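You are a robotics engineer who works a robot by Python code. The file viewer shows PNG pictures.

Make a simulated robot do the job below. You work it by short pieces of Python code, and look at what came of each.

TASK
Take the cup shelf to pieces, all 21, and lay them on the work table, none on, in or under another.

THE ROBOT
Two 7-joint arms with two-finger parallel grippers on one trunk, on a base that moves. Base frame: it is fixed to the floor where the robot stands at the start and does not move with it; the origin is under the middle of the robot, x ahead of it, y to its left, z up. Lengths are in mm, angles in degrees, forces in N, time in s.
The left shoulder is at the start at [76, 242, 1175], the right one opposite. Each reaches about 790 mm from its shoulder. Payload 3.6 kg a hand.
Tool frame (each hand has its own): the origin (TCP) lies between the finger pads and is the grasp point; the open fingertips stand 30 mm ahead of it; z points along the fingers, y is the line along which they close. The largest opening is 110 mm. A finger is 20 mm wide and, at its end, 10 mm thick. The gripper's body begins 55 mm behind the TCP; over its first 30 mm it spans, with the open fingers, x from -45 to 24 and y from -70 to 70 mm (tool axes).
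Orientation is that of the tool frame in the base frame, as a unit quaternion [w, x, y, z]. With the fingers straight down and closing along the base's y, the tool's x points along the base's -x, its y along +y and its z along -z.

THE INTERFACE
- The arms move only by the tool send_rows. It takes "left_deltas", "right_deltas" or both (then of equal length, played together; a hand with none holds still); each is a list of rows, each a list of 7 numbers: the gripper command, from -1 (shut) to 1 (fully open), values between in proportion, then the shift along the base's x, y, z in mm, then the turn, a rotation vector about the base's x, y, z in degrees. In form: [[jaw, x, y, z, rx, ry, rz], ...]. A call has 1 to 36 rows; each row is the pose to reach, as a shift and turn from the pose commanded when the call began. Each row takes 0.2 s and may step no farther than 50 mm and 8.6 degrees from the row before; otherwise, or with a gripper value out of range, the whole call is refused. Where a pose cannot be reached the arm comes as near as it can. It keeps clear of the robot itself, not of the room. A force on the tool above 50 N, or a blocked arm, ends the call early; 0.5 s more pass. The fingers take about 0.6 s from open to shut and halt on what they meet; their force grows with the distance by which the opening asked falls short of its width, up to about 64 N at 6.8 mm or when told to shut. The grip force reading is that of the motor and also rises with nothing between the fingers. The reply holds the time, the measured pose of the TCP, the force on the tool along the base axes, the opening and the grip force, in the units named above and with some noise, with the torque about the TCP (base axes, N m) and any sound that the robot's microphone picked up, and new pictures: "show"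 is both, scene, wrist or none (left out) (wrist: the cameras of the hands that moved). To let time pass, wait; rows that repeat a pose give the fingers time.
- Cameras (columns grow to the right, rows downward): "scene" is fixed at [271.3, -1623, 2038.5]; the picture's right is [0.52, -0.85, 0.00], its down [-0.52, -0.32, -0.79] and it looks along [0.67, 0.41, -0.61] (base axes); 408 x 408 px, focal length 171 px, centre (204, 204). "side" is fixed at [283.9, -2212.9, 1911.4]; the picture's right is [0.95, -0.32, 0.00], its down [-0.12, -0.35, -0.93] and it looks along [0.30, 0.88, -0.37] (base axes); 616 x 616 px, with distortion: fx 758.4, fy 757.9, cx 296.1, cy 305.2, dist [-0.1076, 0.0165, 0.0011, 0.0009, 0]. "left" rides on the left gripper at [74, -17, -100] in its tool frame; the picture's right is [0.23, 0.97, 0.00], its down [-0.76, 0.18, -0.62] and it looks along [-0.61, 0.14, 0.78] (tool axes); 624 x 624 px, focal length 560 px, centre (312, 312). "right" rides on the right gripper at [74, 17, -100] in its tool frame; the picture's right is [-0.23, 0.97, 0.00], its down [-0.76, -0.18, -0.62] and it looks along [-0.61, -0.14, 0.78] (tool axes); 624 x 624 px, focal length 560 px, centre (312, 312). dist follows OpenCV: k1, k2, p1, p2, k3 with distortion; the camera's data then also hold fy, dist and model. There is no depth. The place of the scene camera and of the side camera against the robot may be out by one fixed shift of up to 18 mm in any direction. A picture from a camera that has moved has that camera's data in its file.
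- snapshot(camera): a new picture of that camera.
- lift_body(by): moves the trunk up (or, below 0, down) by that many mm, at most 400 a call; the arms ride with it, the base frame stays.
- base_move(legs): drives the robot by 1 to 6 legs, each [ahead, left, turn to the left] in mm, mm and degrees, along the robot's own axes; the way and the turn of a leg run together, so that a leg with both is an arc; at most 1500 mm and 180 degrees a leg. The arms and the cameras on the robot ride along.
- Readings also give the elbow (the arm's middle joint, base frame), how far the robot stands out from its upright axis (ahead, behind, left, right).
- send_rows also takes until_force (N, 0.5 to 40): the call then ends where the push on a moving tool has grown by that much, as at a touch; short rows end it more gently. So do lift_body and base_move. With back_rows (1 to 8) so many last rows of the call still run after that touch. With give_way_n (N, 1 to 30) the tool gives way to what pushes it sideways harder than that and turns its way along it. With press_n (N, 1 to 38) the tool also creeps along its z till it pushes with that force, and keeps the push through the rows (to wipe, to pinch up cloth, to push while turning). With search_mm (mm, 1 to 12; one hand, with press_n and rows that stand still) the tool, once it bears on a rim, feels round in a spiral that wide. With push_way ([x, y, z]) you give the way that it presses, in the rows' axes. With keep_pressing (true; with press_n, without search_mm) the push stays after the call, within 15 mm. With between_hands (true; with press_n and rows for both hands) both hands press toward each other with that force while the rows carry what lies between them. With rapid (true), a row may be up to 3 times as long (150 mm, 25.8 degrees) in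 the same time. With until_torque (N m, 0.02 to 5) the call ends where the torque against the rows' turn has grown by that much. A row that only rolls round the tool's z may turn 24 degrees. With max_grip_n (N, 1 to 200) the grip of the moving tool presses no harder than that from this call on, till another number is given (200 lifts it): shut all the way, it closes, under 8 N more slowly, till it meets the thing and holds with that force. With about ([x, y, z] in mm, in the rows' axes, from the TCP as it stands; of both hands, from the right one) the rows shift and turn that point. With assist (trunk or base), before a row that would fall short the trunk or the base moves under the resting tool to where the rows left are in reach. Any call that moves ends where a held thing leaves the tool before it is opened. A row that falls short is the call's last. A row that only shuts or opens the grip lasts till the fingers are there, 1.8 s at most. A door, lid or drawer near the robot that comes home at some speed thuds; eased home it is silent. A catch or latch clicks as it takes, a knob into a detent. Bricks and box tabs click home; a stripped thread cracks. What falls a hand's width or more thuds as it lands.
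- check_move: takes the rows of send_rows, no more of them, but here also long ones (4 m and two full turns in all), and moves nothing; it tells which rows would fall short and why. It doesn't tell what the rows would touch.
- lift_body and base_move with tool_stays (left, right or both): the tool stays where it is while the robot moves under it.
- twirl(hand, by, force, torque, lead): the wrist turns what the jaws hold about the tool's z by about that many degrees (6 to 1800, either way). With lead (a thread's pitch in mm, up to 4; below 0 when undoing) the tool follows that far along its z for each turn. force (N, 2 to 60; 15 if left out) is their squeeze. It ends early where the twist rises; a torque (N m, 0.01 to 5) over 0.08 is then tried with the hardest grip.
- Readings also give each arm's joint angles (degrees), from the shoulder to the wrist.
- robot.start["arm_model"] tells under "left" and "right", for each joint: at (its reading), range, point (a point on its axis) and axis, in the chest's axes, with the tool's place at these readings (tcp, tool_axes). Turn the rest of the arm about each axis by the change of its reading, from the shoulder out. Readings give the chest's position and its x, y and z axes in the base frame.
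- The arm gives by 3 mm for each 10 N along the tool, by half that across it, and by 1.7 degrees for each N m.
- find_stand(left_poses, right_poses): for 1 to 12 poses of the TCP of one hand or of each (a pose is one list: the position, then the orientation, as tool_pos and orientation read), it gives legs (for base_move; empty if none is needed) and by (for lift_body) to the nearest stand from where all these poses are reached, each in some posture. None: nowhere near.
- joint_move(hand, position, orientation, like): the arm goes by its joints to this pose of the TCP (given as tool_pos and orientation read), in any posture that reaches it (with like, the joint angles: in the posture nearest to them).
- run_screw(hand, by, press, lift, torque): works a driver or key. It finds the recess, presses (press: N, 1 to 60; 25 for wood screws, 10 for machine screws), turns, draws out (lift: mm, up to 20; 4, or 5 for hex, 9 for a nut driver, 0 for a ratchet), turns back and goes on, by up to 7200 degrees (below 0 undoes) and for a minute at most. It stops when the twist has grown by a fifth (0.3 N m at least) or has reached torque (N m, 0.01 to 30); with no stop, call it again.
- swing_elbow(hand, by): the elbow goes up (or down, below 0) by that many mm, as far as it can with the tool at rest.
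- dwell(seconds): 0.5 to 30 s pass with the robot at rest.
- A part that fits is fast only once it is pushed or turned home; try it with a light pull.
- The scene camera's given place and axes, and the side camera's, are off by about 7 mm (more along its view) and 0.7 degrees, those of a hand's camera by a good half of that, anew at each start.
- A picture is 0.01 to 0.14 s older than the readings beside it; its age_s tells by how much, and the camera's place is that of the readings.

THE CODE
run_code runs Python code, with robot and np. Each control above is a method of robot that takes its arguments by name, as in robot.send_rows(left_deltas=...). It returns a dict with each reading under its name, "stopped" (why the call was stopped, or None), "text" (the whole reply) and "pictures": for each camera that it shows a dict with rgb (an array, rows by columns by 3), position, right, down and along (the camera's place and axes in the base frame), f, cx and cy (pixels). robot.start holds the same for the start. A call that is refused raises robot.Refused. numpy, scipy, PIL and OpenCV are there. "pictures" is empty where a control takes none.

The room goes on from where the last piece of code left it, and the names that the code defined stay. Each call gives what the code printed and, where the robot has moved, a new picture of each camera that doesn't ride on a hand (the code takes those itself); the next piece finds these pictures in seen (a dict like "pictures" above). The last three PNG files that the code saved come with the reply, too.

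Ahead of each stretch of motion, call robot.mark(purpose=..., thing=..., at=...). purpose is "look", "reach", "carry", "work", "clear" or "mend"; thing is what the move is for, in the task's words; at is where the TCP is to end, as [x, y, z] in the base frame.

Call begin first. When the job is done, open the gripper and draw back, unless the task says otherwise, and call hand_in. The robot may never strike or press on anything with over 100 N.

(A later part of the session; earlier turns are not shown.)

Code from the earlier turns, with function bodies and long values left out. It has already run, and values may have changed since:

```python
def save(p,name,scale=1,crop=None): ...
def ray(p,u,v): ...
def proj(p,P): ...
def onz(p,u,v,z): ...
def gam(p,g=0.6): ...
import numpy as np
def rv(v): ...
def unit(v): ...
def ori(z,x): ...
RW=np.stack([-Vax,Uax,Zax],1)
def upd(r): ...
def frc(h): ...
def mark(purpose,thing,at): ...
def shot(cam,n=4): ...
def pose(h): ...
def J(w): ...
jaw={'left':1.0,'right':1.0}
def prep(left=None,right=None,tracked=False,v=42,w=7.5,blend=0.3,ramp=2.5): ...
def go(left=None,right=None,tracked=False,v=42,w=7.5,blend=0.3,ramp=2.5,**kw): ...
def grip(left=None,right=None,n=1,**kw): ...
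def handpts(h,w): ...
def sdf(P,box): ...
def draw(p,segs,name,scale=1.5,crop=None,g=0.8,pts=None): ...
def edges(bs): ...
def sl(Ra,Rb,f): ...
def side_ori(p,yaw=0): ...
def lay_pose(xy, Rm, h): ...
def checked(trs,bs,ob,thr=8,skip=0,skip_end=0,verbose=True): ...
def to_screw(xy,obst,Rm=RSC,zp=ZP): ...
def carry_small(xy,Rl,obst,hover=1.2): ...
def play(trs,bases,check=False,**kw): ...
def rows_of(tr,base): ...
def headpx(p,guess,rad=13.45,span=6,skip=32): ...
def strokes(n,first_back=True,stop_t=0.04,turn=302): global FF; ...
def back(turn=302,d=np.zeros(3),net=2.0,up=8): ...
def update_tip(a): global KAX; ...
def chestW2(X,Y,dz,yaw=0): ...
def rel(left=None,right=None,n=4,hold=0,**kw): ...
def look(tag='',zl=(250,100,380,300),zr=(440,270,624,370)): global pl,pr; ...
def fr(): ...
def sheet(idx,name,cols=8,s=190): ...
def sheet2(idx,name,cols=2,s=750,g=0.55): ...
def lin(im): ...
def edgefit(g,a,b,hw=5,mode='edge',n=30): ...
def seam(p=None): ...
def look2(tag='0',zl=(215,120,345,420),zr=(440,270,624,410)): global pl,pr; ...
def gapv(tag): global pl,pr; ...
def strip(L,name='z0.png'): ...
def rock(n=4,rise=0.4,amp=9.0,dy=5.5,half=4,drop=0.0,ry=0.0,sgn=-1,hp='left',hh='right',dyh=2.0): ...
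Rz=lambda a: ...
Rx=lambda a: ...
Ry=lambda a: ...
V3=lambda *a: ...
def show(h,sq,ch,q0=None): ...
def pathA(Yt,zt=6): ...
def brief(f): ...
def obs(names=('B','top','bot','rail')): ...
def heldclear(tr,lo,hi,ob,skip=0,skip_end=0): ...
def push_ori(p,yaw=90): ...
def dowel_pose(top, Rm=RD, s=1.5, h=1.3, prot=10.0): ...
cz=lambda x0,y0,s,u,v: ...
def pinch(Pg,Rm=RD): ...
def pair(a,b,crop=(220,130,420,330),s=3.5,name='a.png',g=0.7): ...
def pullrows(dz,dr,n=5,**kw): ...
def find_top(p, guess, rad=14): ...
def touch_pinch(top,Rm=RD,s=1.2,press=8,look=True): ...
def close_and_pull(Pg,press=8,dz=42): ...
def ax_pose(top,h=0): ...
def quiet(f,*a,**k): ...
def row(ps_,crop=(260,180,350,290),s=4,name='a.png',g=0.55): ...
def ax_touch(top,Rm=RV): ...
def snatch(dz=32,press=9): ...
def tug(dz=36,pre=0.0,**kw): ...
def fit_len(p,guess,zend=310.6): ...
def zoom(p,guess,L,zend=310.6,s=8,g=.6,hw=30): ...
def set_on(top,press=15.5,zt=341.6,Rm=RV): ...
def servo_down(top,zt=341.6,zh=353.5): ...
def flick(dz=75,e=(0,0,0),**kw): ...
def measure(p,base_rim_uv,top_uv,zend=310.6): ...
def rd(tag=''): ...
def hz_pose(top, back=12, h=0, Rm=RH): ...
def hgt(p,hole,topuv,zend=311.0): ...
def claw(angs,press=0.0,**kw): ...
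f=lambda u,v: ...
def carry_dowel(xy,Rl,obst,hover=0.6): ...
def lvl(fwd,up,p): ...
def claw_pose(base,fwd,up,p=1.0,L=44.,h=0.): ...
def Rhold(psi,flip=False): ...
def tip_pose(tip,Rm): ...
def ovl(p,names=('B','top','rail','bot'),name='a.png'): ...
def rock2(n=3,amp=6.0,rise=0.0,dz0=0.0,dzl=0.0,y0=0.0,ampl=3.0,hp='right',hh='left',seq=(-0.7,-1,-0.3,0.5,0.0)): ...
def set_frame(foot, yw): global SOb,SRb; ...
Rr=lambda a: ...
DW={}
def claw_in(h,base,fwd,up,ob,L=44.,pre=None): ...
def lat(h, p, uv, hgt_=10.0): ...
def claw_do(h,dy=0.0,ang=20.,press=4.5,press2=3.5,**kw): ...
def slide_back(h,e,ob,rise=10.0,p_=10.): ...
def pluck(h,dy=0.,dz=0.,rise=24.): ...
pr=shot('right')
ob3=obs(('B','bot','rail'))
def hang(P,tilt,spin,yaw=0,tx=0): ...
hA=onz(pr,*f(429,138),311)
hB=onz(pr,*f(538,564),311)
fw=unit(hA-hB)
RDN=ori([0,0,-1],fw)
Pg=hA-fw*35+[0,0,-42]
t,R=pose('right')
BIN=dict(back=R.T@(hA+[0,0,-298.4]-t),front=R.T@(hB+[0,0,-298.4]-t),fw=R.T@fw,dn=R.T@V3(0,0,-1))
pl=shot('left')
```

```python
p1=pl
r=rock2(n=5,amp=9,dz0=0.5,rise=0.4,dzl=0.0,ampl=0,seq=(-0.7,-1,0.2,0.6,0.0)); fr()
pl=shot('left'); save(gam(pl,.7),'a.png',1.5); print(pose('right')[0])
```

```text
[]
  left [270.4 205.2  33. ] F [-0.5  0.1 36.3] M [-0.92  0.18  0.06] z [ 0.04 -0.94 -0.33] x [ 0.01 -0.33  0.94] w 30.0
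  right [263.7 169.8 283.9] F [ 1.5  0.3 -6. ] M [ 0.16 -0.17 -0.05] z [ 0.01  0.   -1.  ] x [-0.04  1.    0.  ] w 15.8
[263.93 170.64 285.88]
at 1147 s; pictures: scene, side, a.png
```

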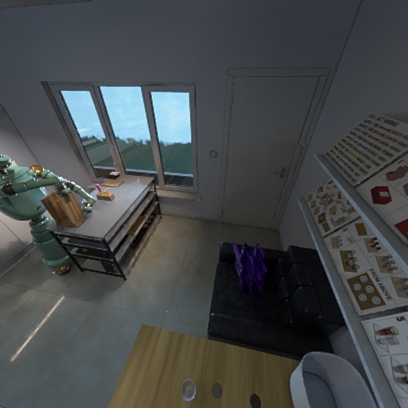

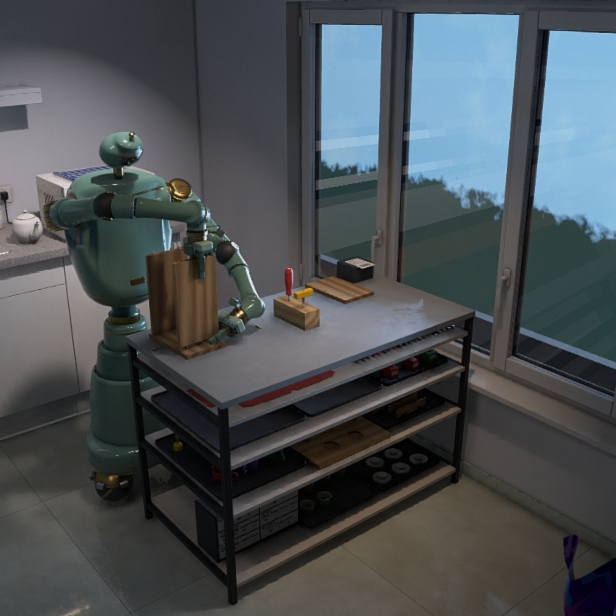

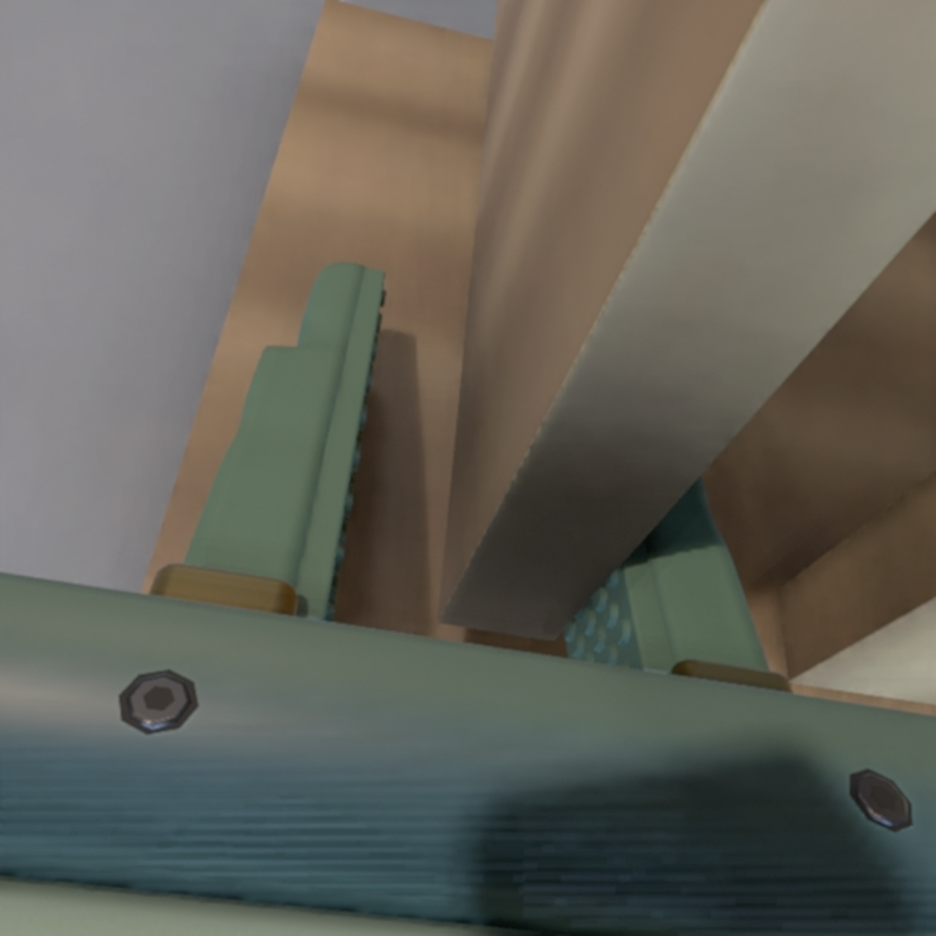

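```python
t,R=pose('left'); mark('clear','side panel',t+[0,60,30])
r=quiet(rel,left=[0,3,20],right=[0,0,25],n=3); fr()
def heldbox(P,Rm): return (P+Rm@V3(-16.5,0,107),Rm,V3(78,8,150))
def pairclear(trR,trL,box=heldbox,hs=('right','left')):
    out=(1e9,); n=max(len(trR),len(trL))
    for i in range(n):
        a=trR[min(i,len(trR)-1)]; b=trL[min(i,len(trL)-1)]
        for k,X in handpts(hs[1],(b[2]+1)*55).items():
            d=sdf(b[0]+X@b[1].T,box(a[0],a[1])).min()
            if d<out[0]: out=(round(float(d),1),k,i)
    return out
P0,R0=hang((240,40,440),12,0,0,20)
base=P0+R0@BIN['back']; fwd=-R0[:,0]; dn=R0[:,2]
Pc,Rc_=claw_pose(base,fwd,dn,1.0)
tR,RR_=pose('right'); t,R=pose('left')
wr=[(tR+[0,-8,50],RR_),(tR*.45+P0*.55+[0,0,25],sl(RR_,P0 is None or R0,.45)),(P0,R0)]
wl=[(t+[0,60,25],R,J(28)),(t+[10,100,90],Ry(55)@side_ori(20),J(24)),(Pc-fwd*90+dn*30+[-10,0,0],rv(-Rc_[:,2]*-60)@Rc_,J(22)),(Pc-fwd*30+dn*21,Rc_,J(20))]
print([np.round(x[1][:,0],2) for x in wl])
trs,bs=prep(left=wl,right=wr,v=38,ramp=2)
print(checked(trs,bs,ob3,thr=8,skip=2),pairclear(trs['right'],trs['left']),heldclear(trs['right'],(-95,-8,-42),(62,8,267),ob3))
```

```text
left [265.2 212.   35.8] F [-0.8 -0.5  0.8] M [-0.02 -0.06  0.02] z [ 0.04 -0.93 -0.38] x [ 0.01 -0.38  0.93] w 30.0
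  right [262.8 168.7 309.4] F [ 0.2 -0.2 -5.8] M [ 0.09 -0.01 -0.01] z [-0.  0. -1.] x [-0.04  1.    0.  ] w 15.8
[array([ 0.01, -0.38,  0.93]), array([ 0.77, -0.34,  0.54]), array([ 0.95,  0.1 , -0.29]), array([ 0.21,  0.32, -0.92])]
left 27 margin 9 err 9.0 [ 71.  29. -75.  63. -56.  66.  63.] [(('body', 'key'), -0.4, 5), (('arm', 'key'), 6.9, 6), (('body', 'rail'), 20.6, 24), (('arm', 'driver'), 27.6, 9)]
right 27 margin 17 err 0.0 [121.  32. -90.  90. -98.  95. -57.] [(('finger', 'rail'), 56.2, 0)]
left hand would fall short: row 9, 10 (row 9: the arm is stretched; short by 3.0 mm and 3.0 degrees; another posture of the arm reaches the last pose; with assist the robot looks for a place from which the rows are in reach)
False (3.5, 'finger', 21) [('B', (39.9, 0)), ('rail', (42.6, 7)), ('table', (52.7, 0))]
at 1149 s; pictures: scene, side
```

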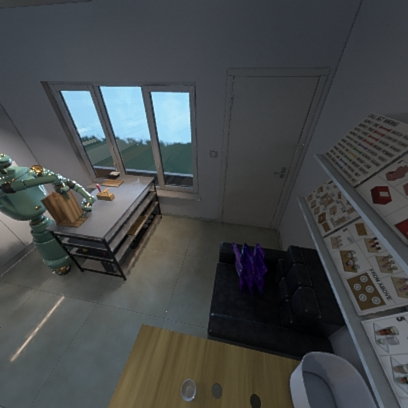

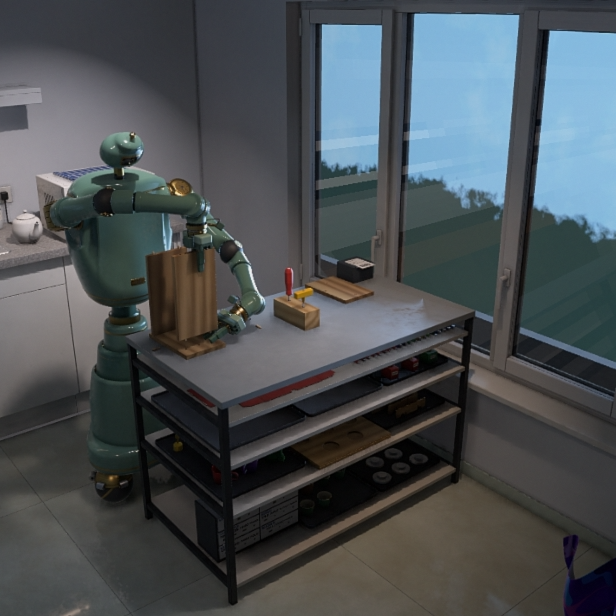

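```python
wr=[(tR+[0,-22,45],RR_),(tR*.45+P0*.55+[0,-12,25],sl(RR_,R0,.4)),(P0,R0)]
rl=lambda a: rv(Rc_[:,2]*a)@Rc_
print(rl(60)[:,0],rl(-60)[:,0],Pc,Pc-fwd*85+dn*28)
wl=[(t+[0,28,22],R,J(28)),(V3(270,246,115),sl(R,rl(75),.75),J(24)),(Pc-fwd*88+dn*32+[-12,0,0],rl(35),J(22)),(Pc-fwd*30+dn*21,Rc_,J(20))]
trs,bs=prep(left=wl,right=wr,v=38,ramp=2)
print(checked(trs,bs,ob3,thr=8,skip=2),pairclear(trs['right'],trs['left']),heldclear(trs['right'],(-95,-8,-42),(62,8,267),ob3))
```

```text
[ 0.95  0.1  -0.29] [-0.74  0.22 -0.63] [295.33 149.13 201.96] [301.15 238.37 205.29]
left 26 margin 47 err 0.0 [ 71.  29. -75.  63. -56.  66.  63.] [(('body', 'rail'), 20.6, 23), (('finger', 'B'), 27.7, 0), (('finger', 'rail'), 30.1, 0), (('body', 'table'), 37.4, 0)]
right 26 margin 18 err 0.0 [122.  32. -90.  90. -98.  95. -57.] []
True (6.6, 'finger', 22) [('B', (43.1, 0)), ('rail', (43.1, 3)), ('table', (55.9, 0))]
at 1149 s; pictures: scene, side
```

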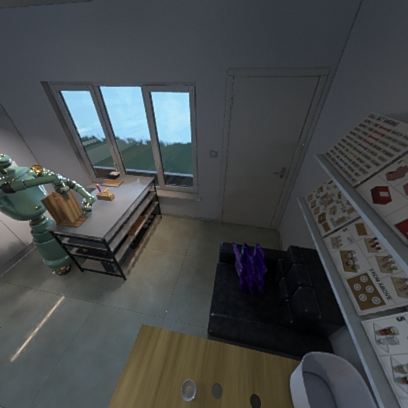

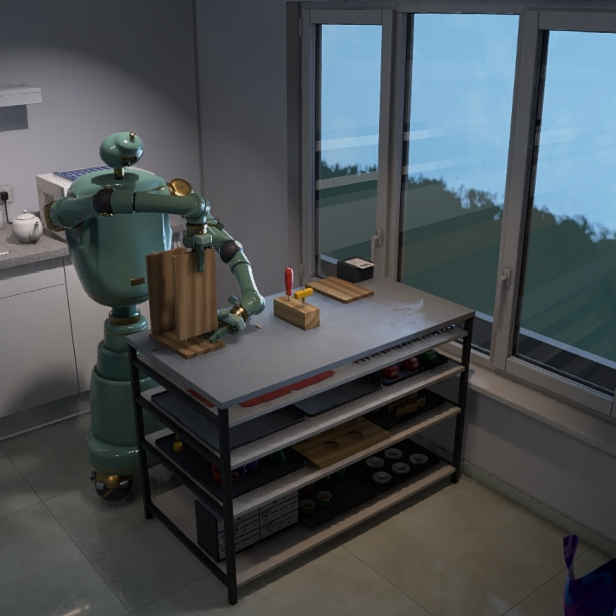

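```python
wl=[(t+[0,28,22],R,J(28)),(V3(270,246,115),sl(R,rl(75),.75),J(24)),(Pc-fwd*92+dn*36+[-12,0,0],rl(35),J(22)),(Pc-fwd*48+dn*28,Rc_,J(20))]
trs,bs=prep(left=wl,right=wr,v=38,ramp=2)
pc=pairclear(trs['right'],trs['left']); print(pc)
mark('reach','dowel',Pc)
if checked(trs,bs,ob3,thr=8,skip=2) and pc[0]>10: play(trs,bs)
fr(); pl=shot('left')
def held_ovl(p,name='a.png'):
    tR,RR_=pose('right'); c,Rm,hf=heldbox(tR,RR_)
    segs=edges([(c,Rm,hf)])+[(tR+RR_@BIN[k],tR+RR_@(BIN[k]+[0,0,10])) for k in('back','front')]
    draw(p,segs,name)
held_ovl(pl); save(gam(pl,.7),'b.png',1.5)
```

```text
(7.5, 'finger', 8)
left 26 margin 47 err 0.0 [ 71.  30. -75.  62. -56.  69.  61.] [(('finger', 'B'), 27.7, 0), (('finger', 'rail'), 30.1, 0), (('body', 'rail'), 34.3, 23), (('body', 'table'), 37.4, 0)]
right 26 margin 18 err 0.0 [122.  32. -90.  90. -98.  95. -57.] []
  left [265.2 212.   35.8] F [-0.8 -0.5  0.8] M [-0.02 -0.06  0.02] z [ 0.04 -0.93 -0.38] x [ 0.01 -0.38  0.93] w 30.0
  right [262.8 168.7 309.4] F [ 0.2 -0.2 -5.8] M [ 0.09 -0.01 -0.01] z [-0.  0. -1.] x [-0.04  1.    0.  ] w 15.8
at 1149 s; pictures: scene, side, a.png, b.png
```

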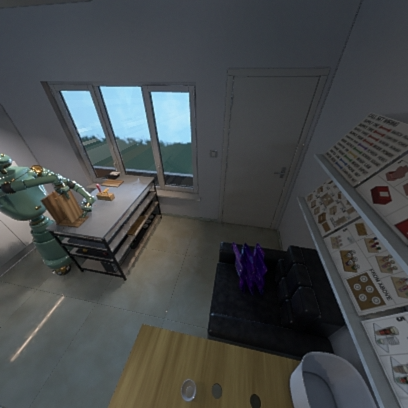

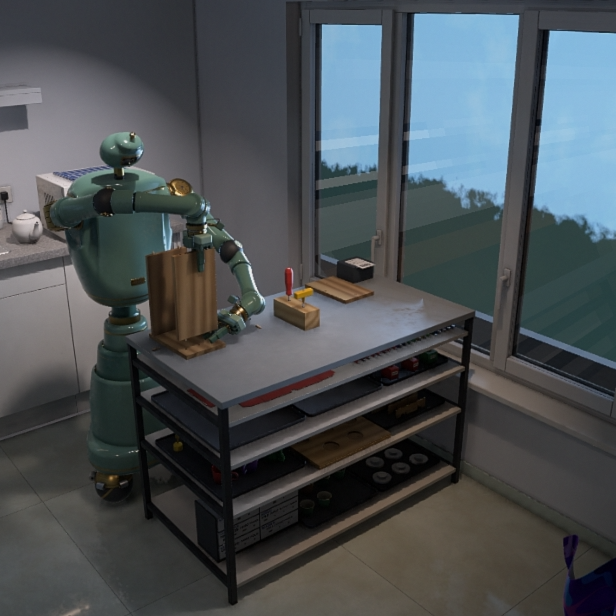

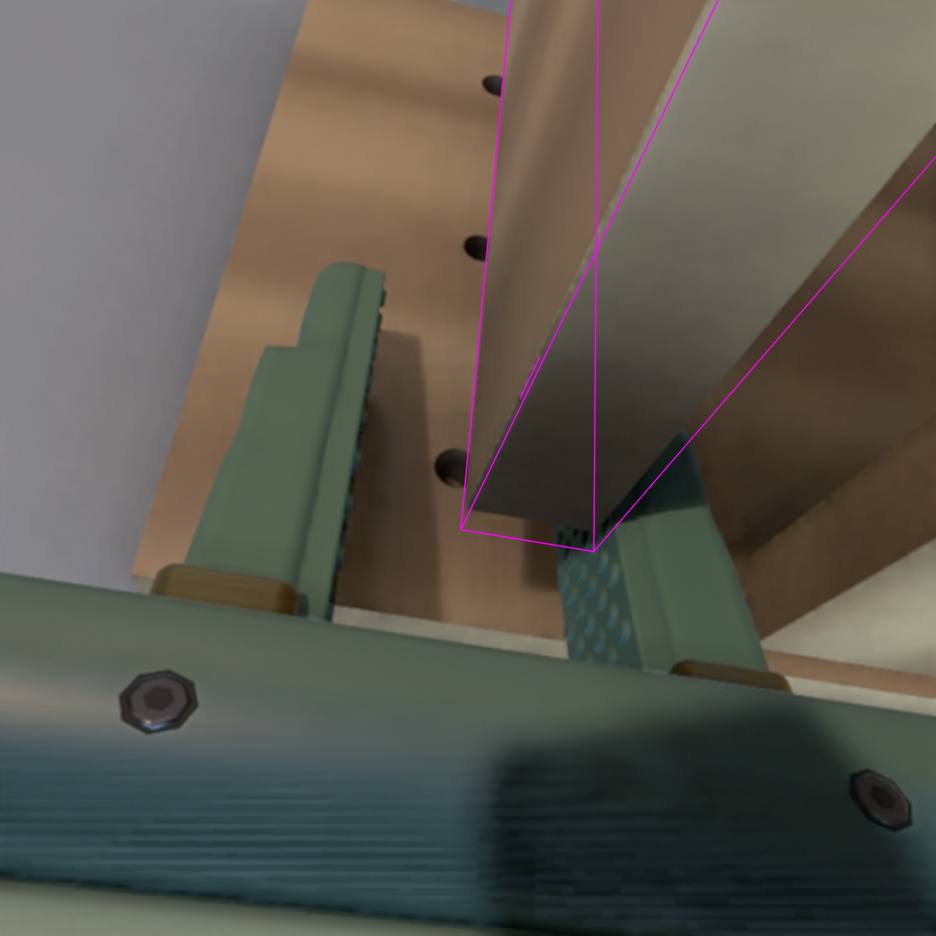

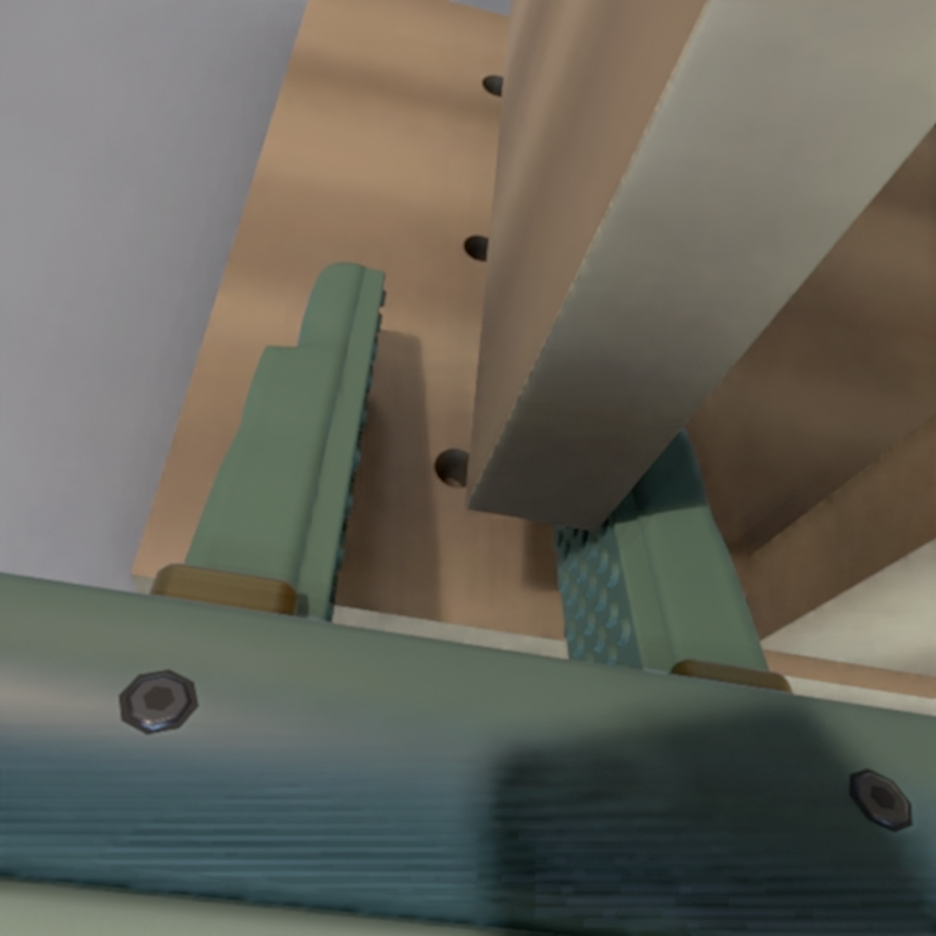

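```python
def prep2(left,right,vl=38,vr=38,dl=0,dr=0,**kw):
    a,ba=prep(left=left,v=vl,ramp=2,**kw); b,bb=prep(right=right,v=vr,ramp=2,**kw)
    A_=[(*pose('left'),jaw['left'])]*0+list(a['left']); B_=list(b['right'])
    if dl: A_=[(ba['left'][0],ba['left'][1],jaw['left'])]*dl+A_
    if dr: B_=[(bb['right'][0],bb['right'][1],jaw['right'])]*dr+B_
    n=max(len(A_),len(B_)); A_+=[A_[-1]]*(n-len(A_)); B_+=[B_[-1]]*(n-len(B_))
    return {'left':A_,'right':B_},{**ba,**bb}
trs,bs=prep2(wl,wr,vr=26)
pc=pairclear(trs['right'],trs['left']); print(pc,len(trs['left']))
if checked(trs,bs,ob3,thr=8,skip=2) and pc[0]>5 and (pc[0]>10 or pc[2]<2): play(trs,bs)
fr(); pl=shot('left'); held_ovl(pl); save(gam(pl,.7),'b.png',1.5)
```

```text
(4.0, 'finger', 0) 26
left 26 margin 47 err 0.0 [ 71.  30. -75.  62. -56.  69.  61.] [(('finger', 'B'), 27.9, 0), (('finger', 'rail'), 30.1, 0), (('body', 'rail'), 34.3, 23), (('body', 'table'), 37.6, 0)]
right 26 margin 17 err 0.0 [121.  32. -90.  90. -98.  96. -57.] []
  left [265.2 212.   35.8] F [-0.8 -0.5  0.8] M [-0.02 -0.06  0.02] z [ 0.04 -0.93 -0.38] x [ 0.01 -0.38  0.93] w 30.0
  right [262.8 168.7 309.4] F [ 0.2 -0.2 -5.8] M [ 0.09 -0.01 -0.01] z [-0.  0. -1.] x [-0.04  1.    0.  ] w 15.8
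at 1149 s; pictures: scene, side, a.png, b.png
```

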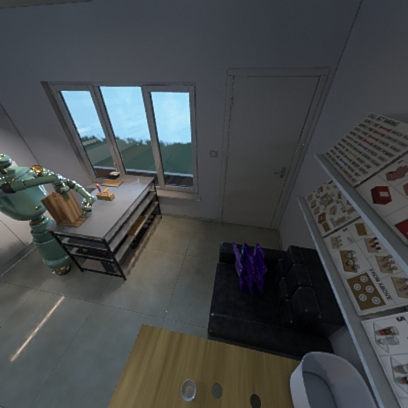

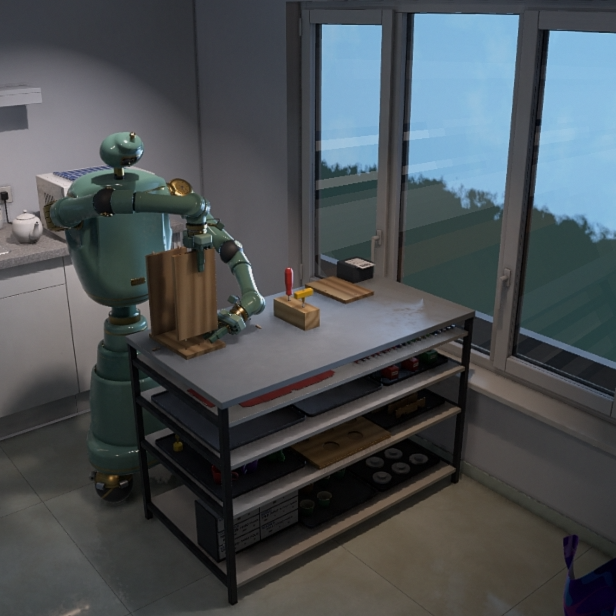

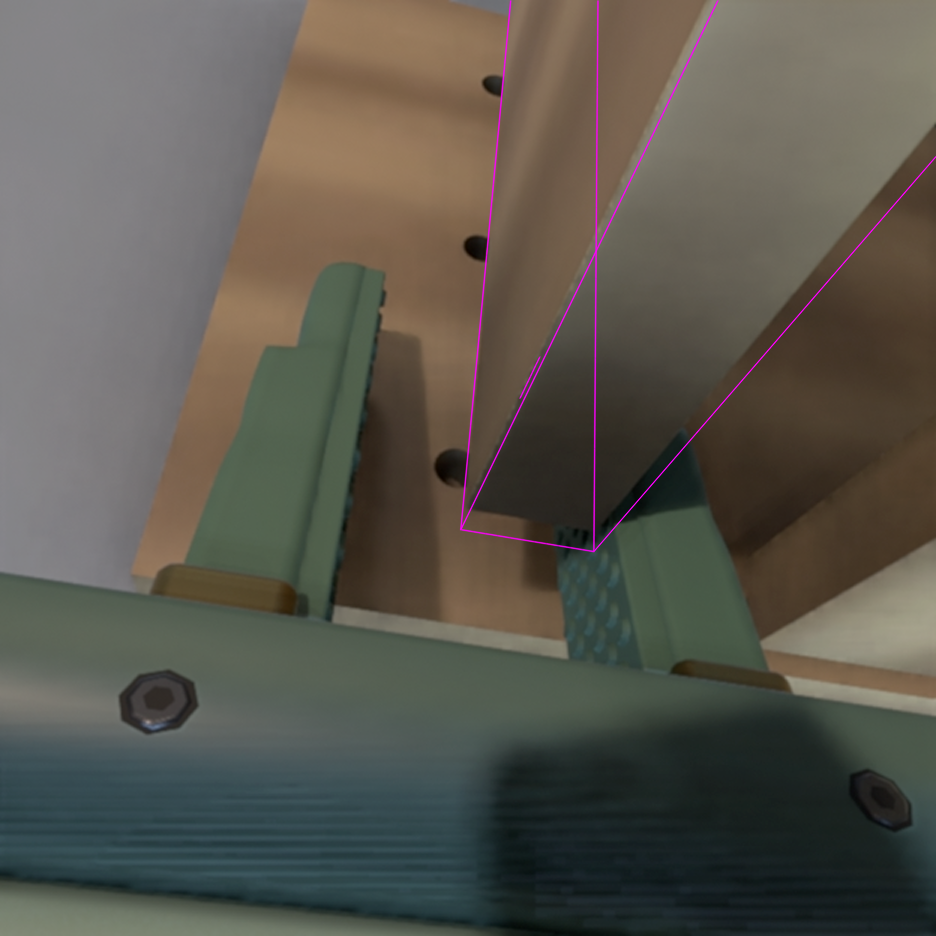

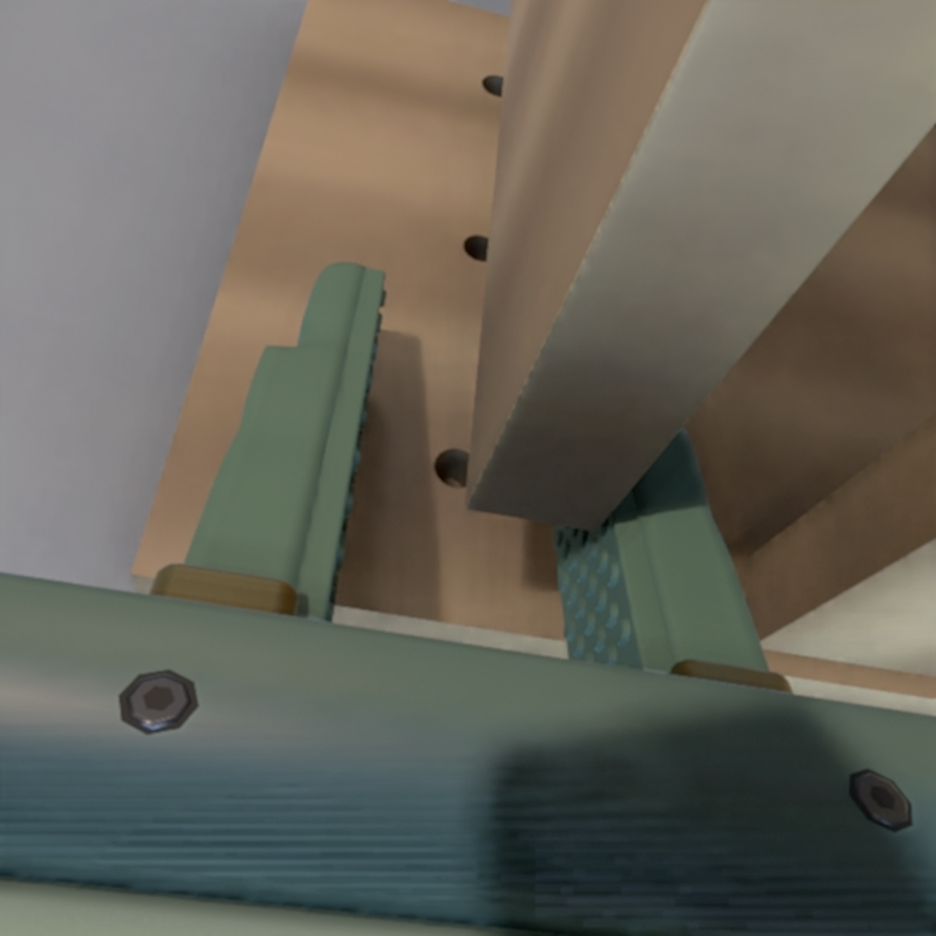

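```python
trs,bs=prep2(wl,wr,vr=26,dl=2)
pc=pairclear(trs['right'][3:],trs['left'][3:]); print(pc,pairclear(trs['right'],trs['left']))
if checked(trs,bs,ob3,thr=8,skip=2) and pc[0]>10: play(trs,bs)
fr(); pl=shot('left'); held_ovl(pl); save(gam(pl,.7),'b.png',1.5)
```

```text
(24.4, 'finger', 20) (7.7, 'finger', 0)
left 28 margin 46 err 0.0 [ 71.  30. -75.  62. -56.  69.  61.] [(('finger', 'B'), 11.6, 0), (('body', 'table'), 21.2, 0), (('finger', 'table'), 24.4, 0), (('finger', 'rail'), 28.0, 0)]
right 28 margin 17 err 0.0 [121.  32. -90.  90. -98.  96. -57.] []
  left [302.5 204.1 192.5] F [-0.7  0.6 -0.6] M [ 0.02  0.   -0.02] z [-0.   -0.94 -0.33] x [ 0.21  0.32 -0.92] w 20.5
  right [240.8  40.9 440.6] F [-0.3 -1.2 -5.7] M [-0.08  0.13  0.  ] z [ 0.21  0.34 -0.92] x [0.   0.94 0.35] w 15.8
at 1155 s; pictures: scene, side, a.png, b.png
```

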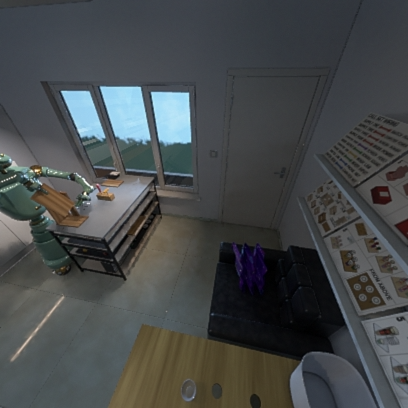

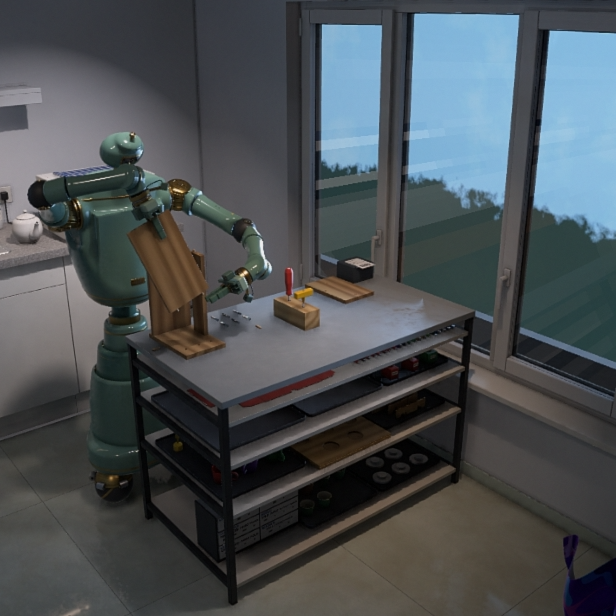

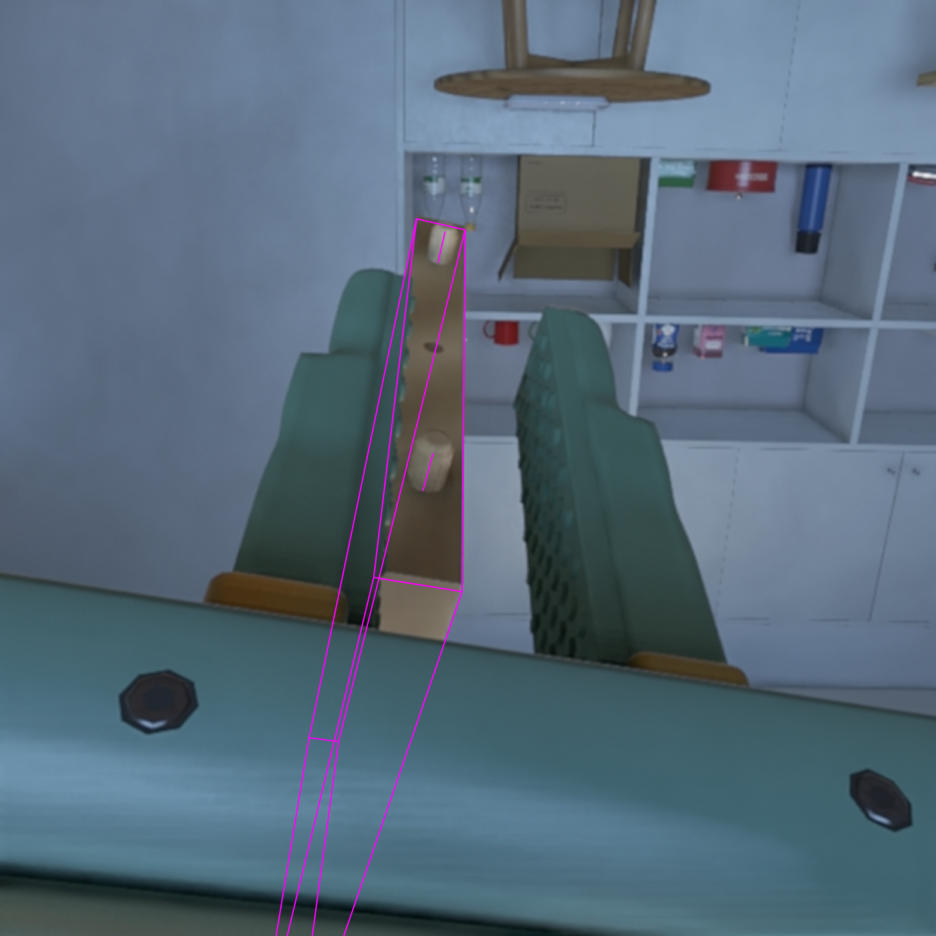

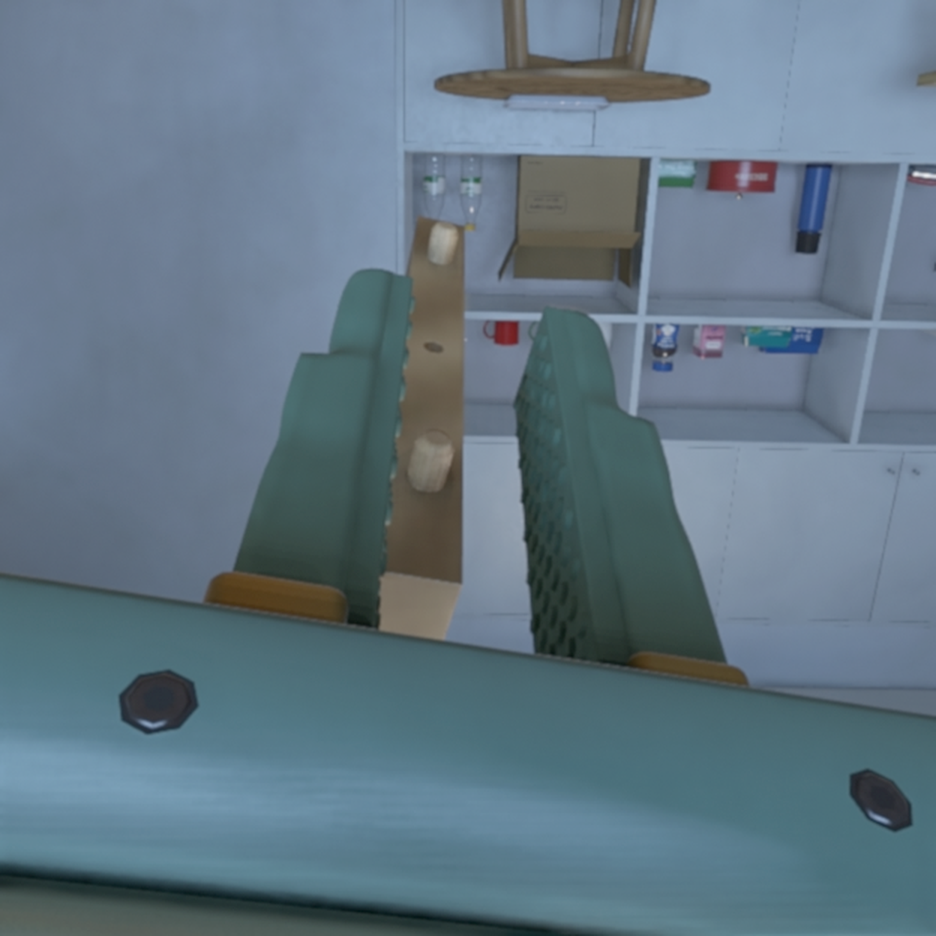

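```python
def onpl(p,uv,P,n):
    o,d=ray(p,*uv); return o+d*((P-o)@n)/(d@n)
def see_held(p,which,top_uv,hole_uv,hh='right'):
    tR,RR_=pose(hh); b=tR+RR_@BIN[which]; n=RR_@BIN['dn']; o_=tR+RR_@BIN['front' if which=='back' else 'back']
    tp=onpl(p,top_uv,b+n*10,n)-n*10; hl=onpl(p,hole_uv,b,n); fwd=unit(o_-b)
    print('dowel - model',(tp-b).round(1),'hole - model',(hl-(b+o_)/2).round(1))
    return (tp+hl-fwd*51.8)/2,fwd,n
base,fwd,dn=see_held(pl,'back',f(433,441),f(433,347))
p=claw_in('left',base,fwd,dn,ob3,pre=[(claw_pose(base,fwd,dn)[0]-fwd*22+dn*21,claw_pose(base,fwd,dn)[1],J(20))]); fr()
```

```text
dowel - model [-0.1 -3.6 -1.4] hole - model [ 0.2 -3.7 -1.3]
left 6 margin 48 err 0.0 [ 71.  25. -75.  64. -58.  62.  67.] [(('body', 'rail'), 15.3, 5)]
touch True err in tool axes [-1.6 -1.  -0.6] [ 0.05  0.73 -2.1 ]
  left [296.9 147.5 202.1] F [ 0.   0.7 -2.1] M [0.02 0.   0.05] z [-0.   -0.95 -0.32] x [ 0.2   0.32 -0.93] w 13.5
  right [239.8  38.7 441.3] F [-0.4 -0.6 -4.7] M [-0.08  0.16 -0.02] z [ 0.21  0.34 -0.92] x [0.   0.94 0.35] w 15.8
at 1159 s; pictures: scene, side, a.png
```

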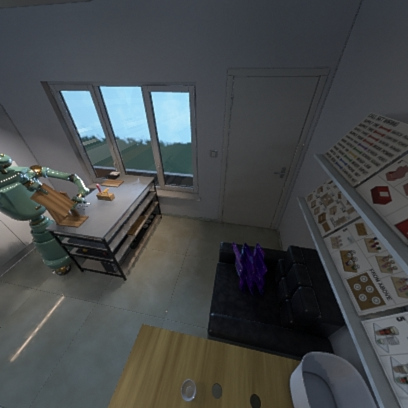

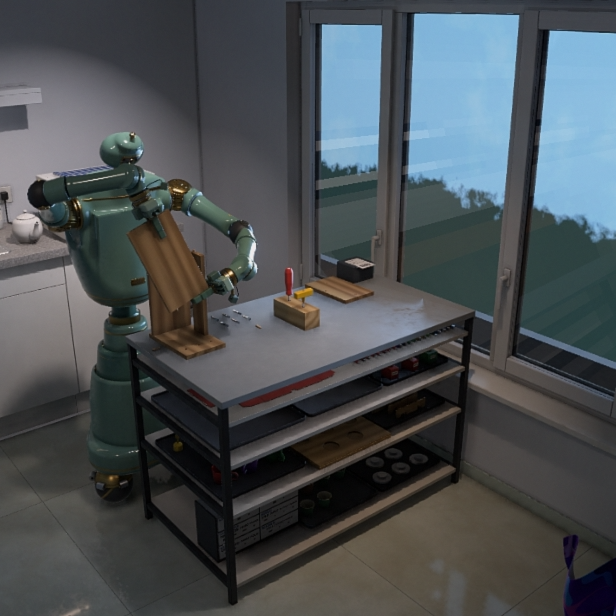

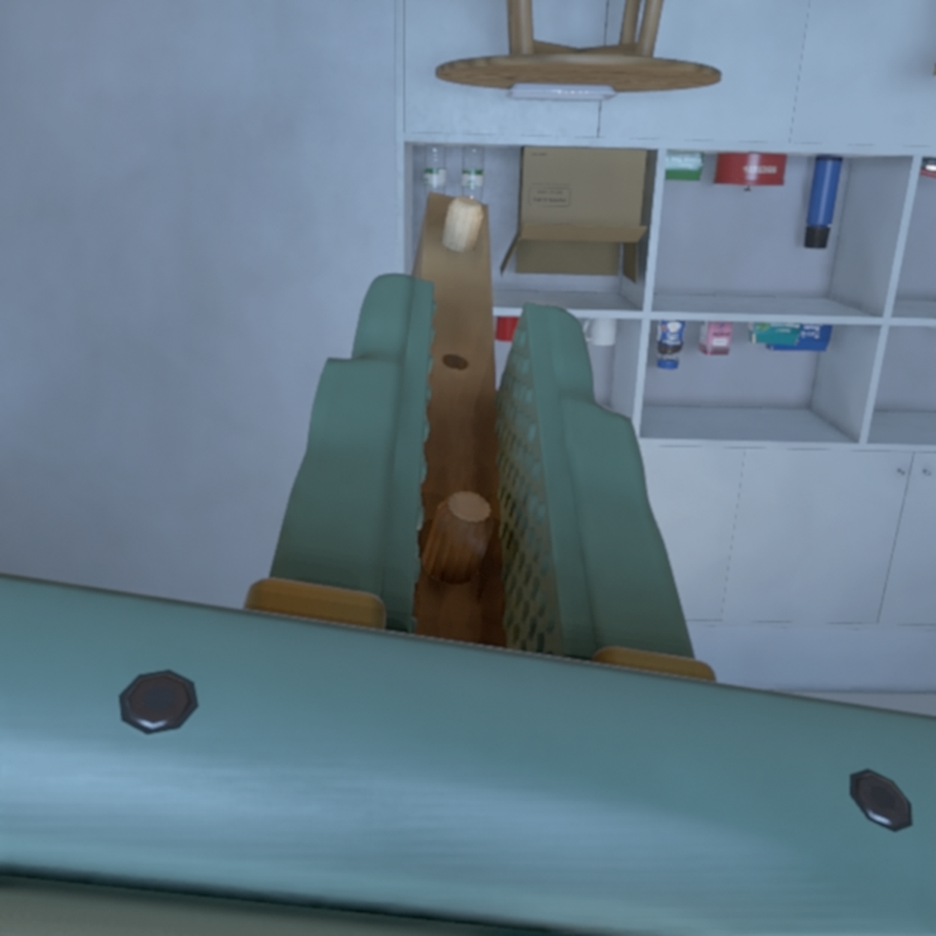

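```python
e=lat('left',p,f(469,506)); print(e)
p=claw_do('left',dy=float(e[1]),ang=22,press=7,press2=7)
```

```text
[ -0.9    0.48 -12.11]
pinch 6.0 [ 1.2  3.  -9.3]
None ['stops so far: 1, the hardest at 53 N']
  left [297.8 144.5 197.5] F [  3.6   4.  -14.1] M [ 0.99 -0.08  0.14] z [-0.07 -1.    0.01] x [ 0.19 -0.02 -0.98] w 6.0
  right [239.8  38.2 446.5] F [-4.3 -4.2  9.4] M [-0.45  0.24  0.01] z [ 0.21  0.33 -0.92] x [0.   0.94 0.33] w 15.8
at 1160 s; pictures: scene, side, a.png
```

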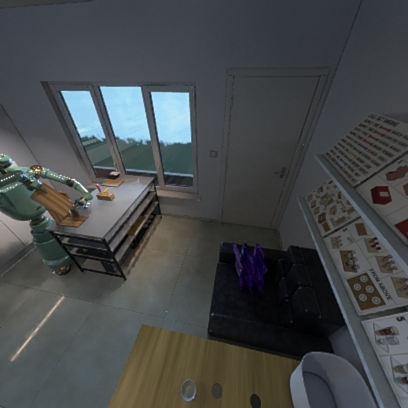

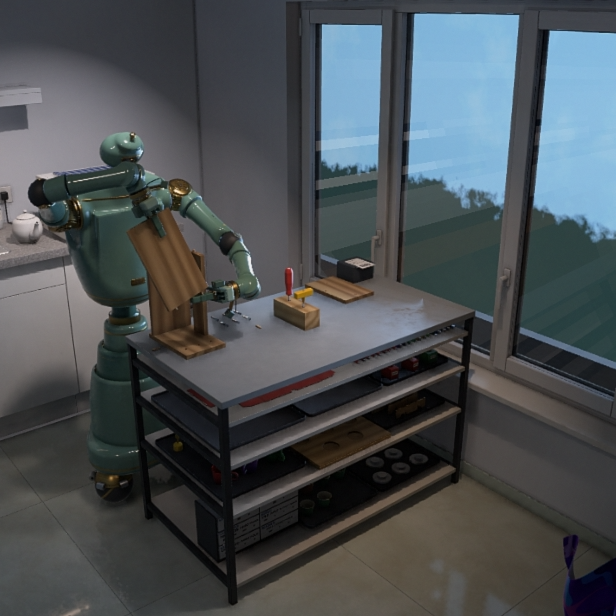

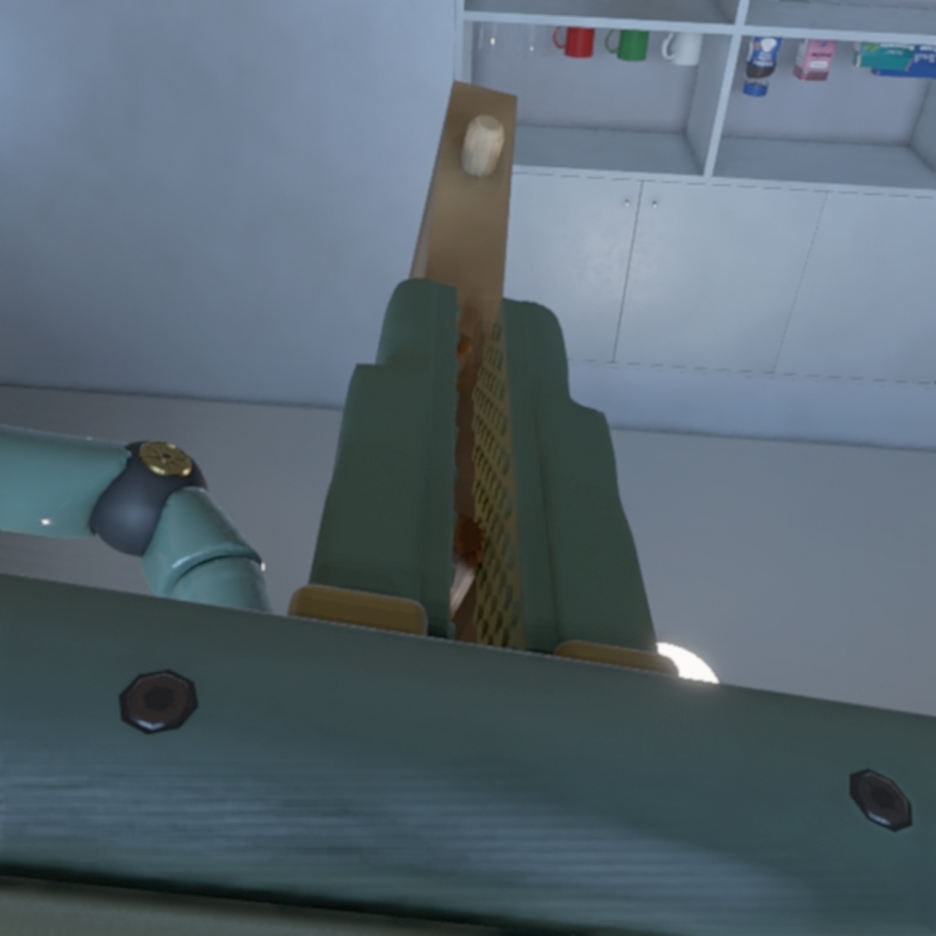

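```python
def slide_back(h,e,ob,rise=10.0,p_=10.):
    t0,R0=DW['touch']; up=DW['up']; fwd=DW['fwd']
    a=t0+R0@np.array([-10,e[1],e[2]]); a=a+up*((t0+R0@np.array([-10,0,30.])-a)@up); DW['axis']=a
    Pt,Rm=claw_pose(a,fwd,up,p_,L=4.5,h=3.0); mark('reach','dowel',Pt)
    d=[float(x) for x in RW@(up*rise)]; d0=[x*.75 for x in d]
    upd(robot.send_rows(**{h+'_deltas':[[-1]+d0+[0,0,0],[J(16)]+d0+[0,0,0],[J(16)]+d+[0,0,0]]})); jaw[h]=J(16)
    for k in range(2):
        trs,bs=prep(**{h:[(Pt,Rm,J(15))]},v=16,ramp=1.5)
        if not checked(trs,bs,ob,thr=4,verbose=False): break
        r=play(trs,bs)
        if not r['stopped'] or 'held' not in r['stopped']: break
    print('err',(pose(h)[0]-Pt).round(1),frc(h).round(1))
    p=shot(h); save(gam(p,.7),'a.png',1.5); return p
p=slide_back('left',e,ob3,rise=16); fr()
```

```text
err [-0.3 -0.  -0.8] [-0.2  0.4 -0.4]
  left [298.5 184.9 208.4] F [-0.2  0.4 -0.4] M [-0.01 -0.03 -0.03] z [-0.04 -0.98 -0.18] x [ 0.2   0.17 -0.96] w 15.9
  right [240.7  39.8 440.2] F [ 1.2 -0.1 -5.6] M [-0.12  0.15 -0.01] z [ 0.21  0.34 -0.92] x [0.   0.94 0.34] w 15.8
at 1163 s; pictures: scene, side, a.png
```

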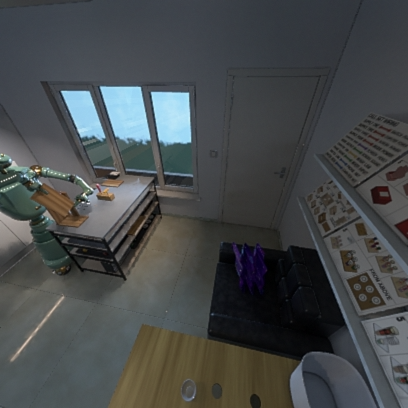

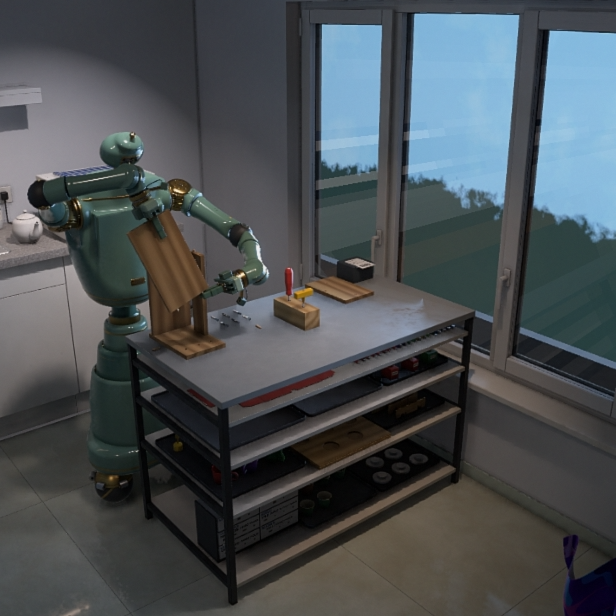

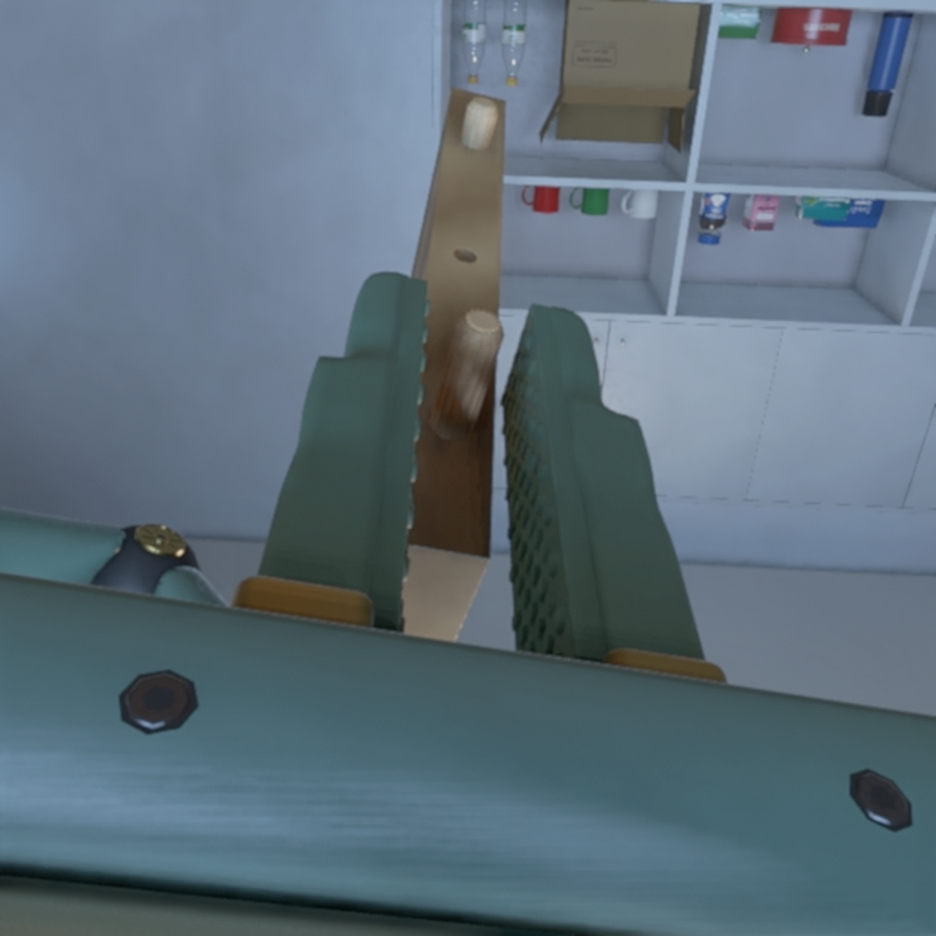

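```python
def tip_off(h,p,rim_uv,top_uv):
    t,R=pose(h); n=DW['up']; rim=onpl(p,rim_uv,DW['axis'],n); d=rim-p['position']; d=unit(d-n*(d@n)); c0=rim+d*4
    Ls=np.arange(8,32,.1); er=[np.linalg.norm(proj(p,c0+n*L)-top_uv) for L in Ls]; L=Ls[int(np.argmin(er))]
    e=(R.T@(c0+n*12-t)+R.T@(onpl(p,top_uv,DW['axis']+n*L,n)-n*(L-12)-t))/2; print('proud',round(L,1),round(min(er),1),e.round(1)); return e
e2=tip_off('left',p,f(447,438),f(482,321))
ok=pluck('left',dy=float(e2[1]),dz=float(e2[2]-25.5),rise=30); fr()
p=shot('left'); save(gam(p,.7),'a.png',1.5)
```

```text
proud 23.7 0.8 [-2.6  0.4 23.7]
pinch 6.1 [-0.5 -0.9 -0.3]
out None 6.1 [-0.3 -0.4 -0.3]
  left [304.9 197.  180.5] F [-0.3 -0.4 -0.3] M [ 0.01 -0.01  0.03] z [-0.04 -0.98 -0.18] x [ 0.2   0.17 -0.96] w 6.1
  right [240.8  39.8 440.3] F [ 0.8 -0.2 -4.8] M [-0.11  0.1  -0.04] z [ 0.21  0.34 -0.92] x [0.   0.94 0.35] w 15.8
at 1164 s; pictures: scene, side, a.png
```

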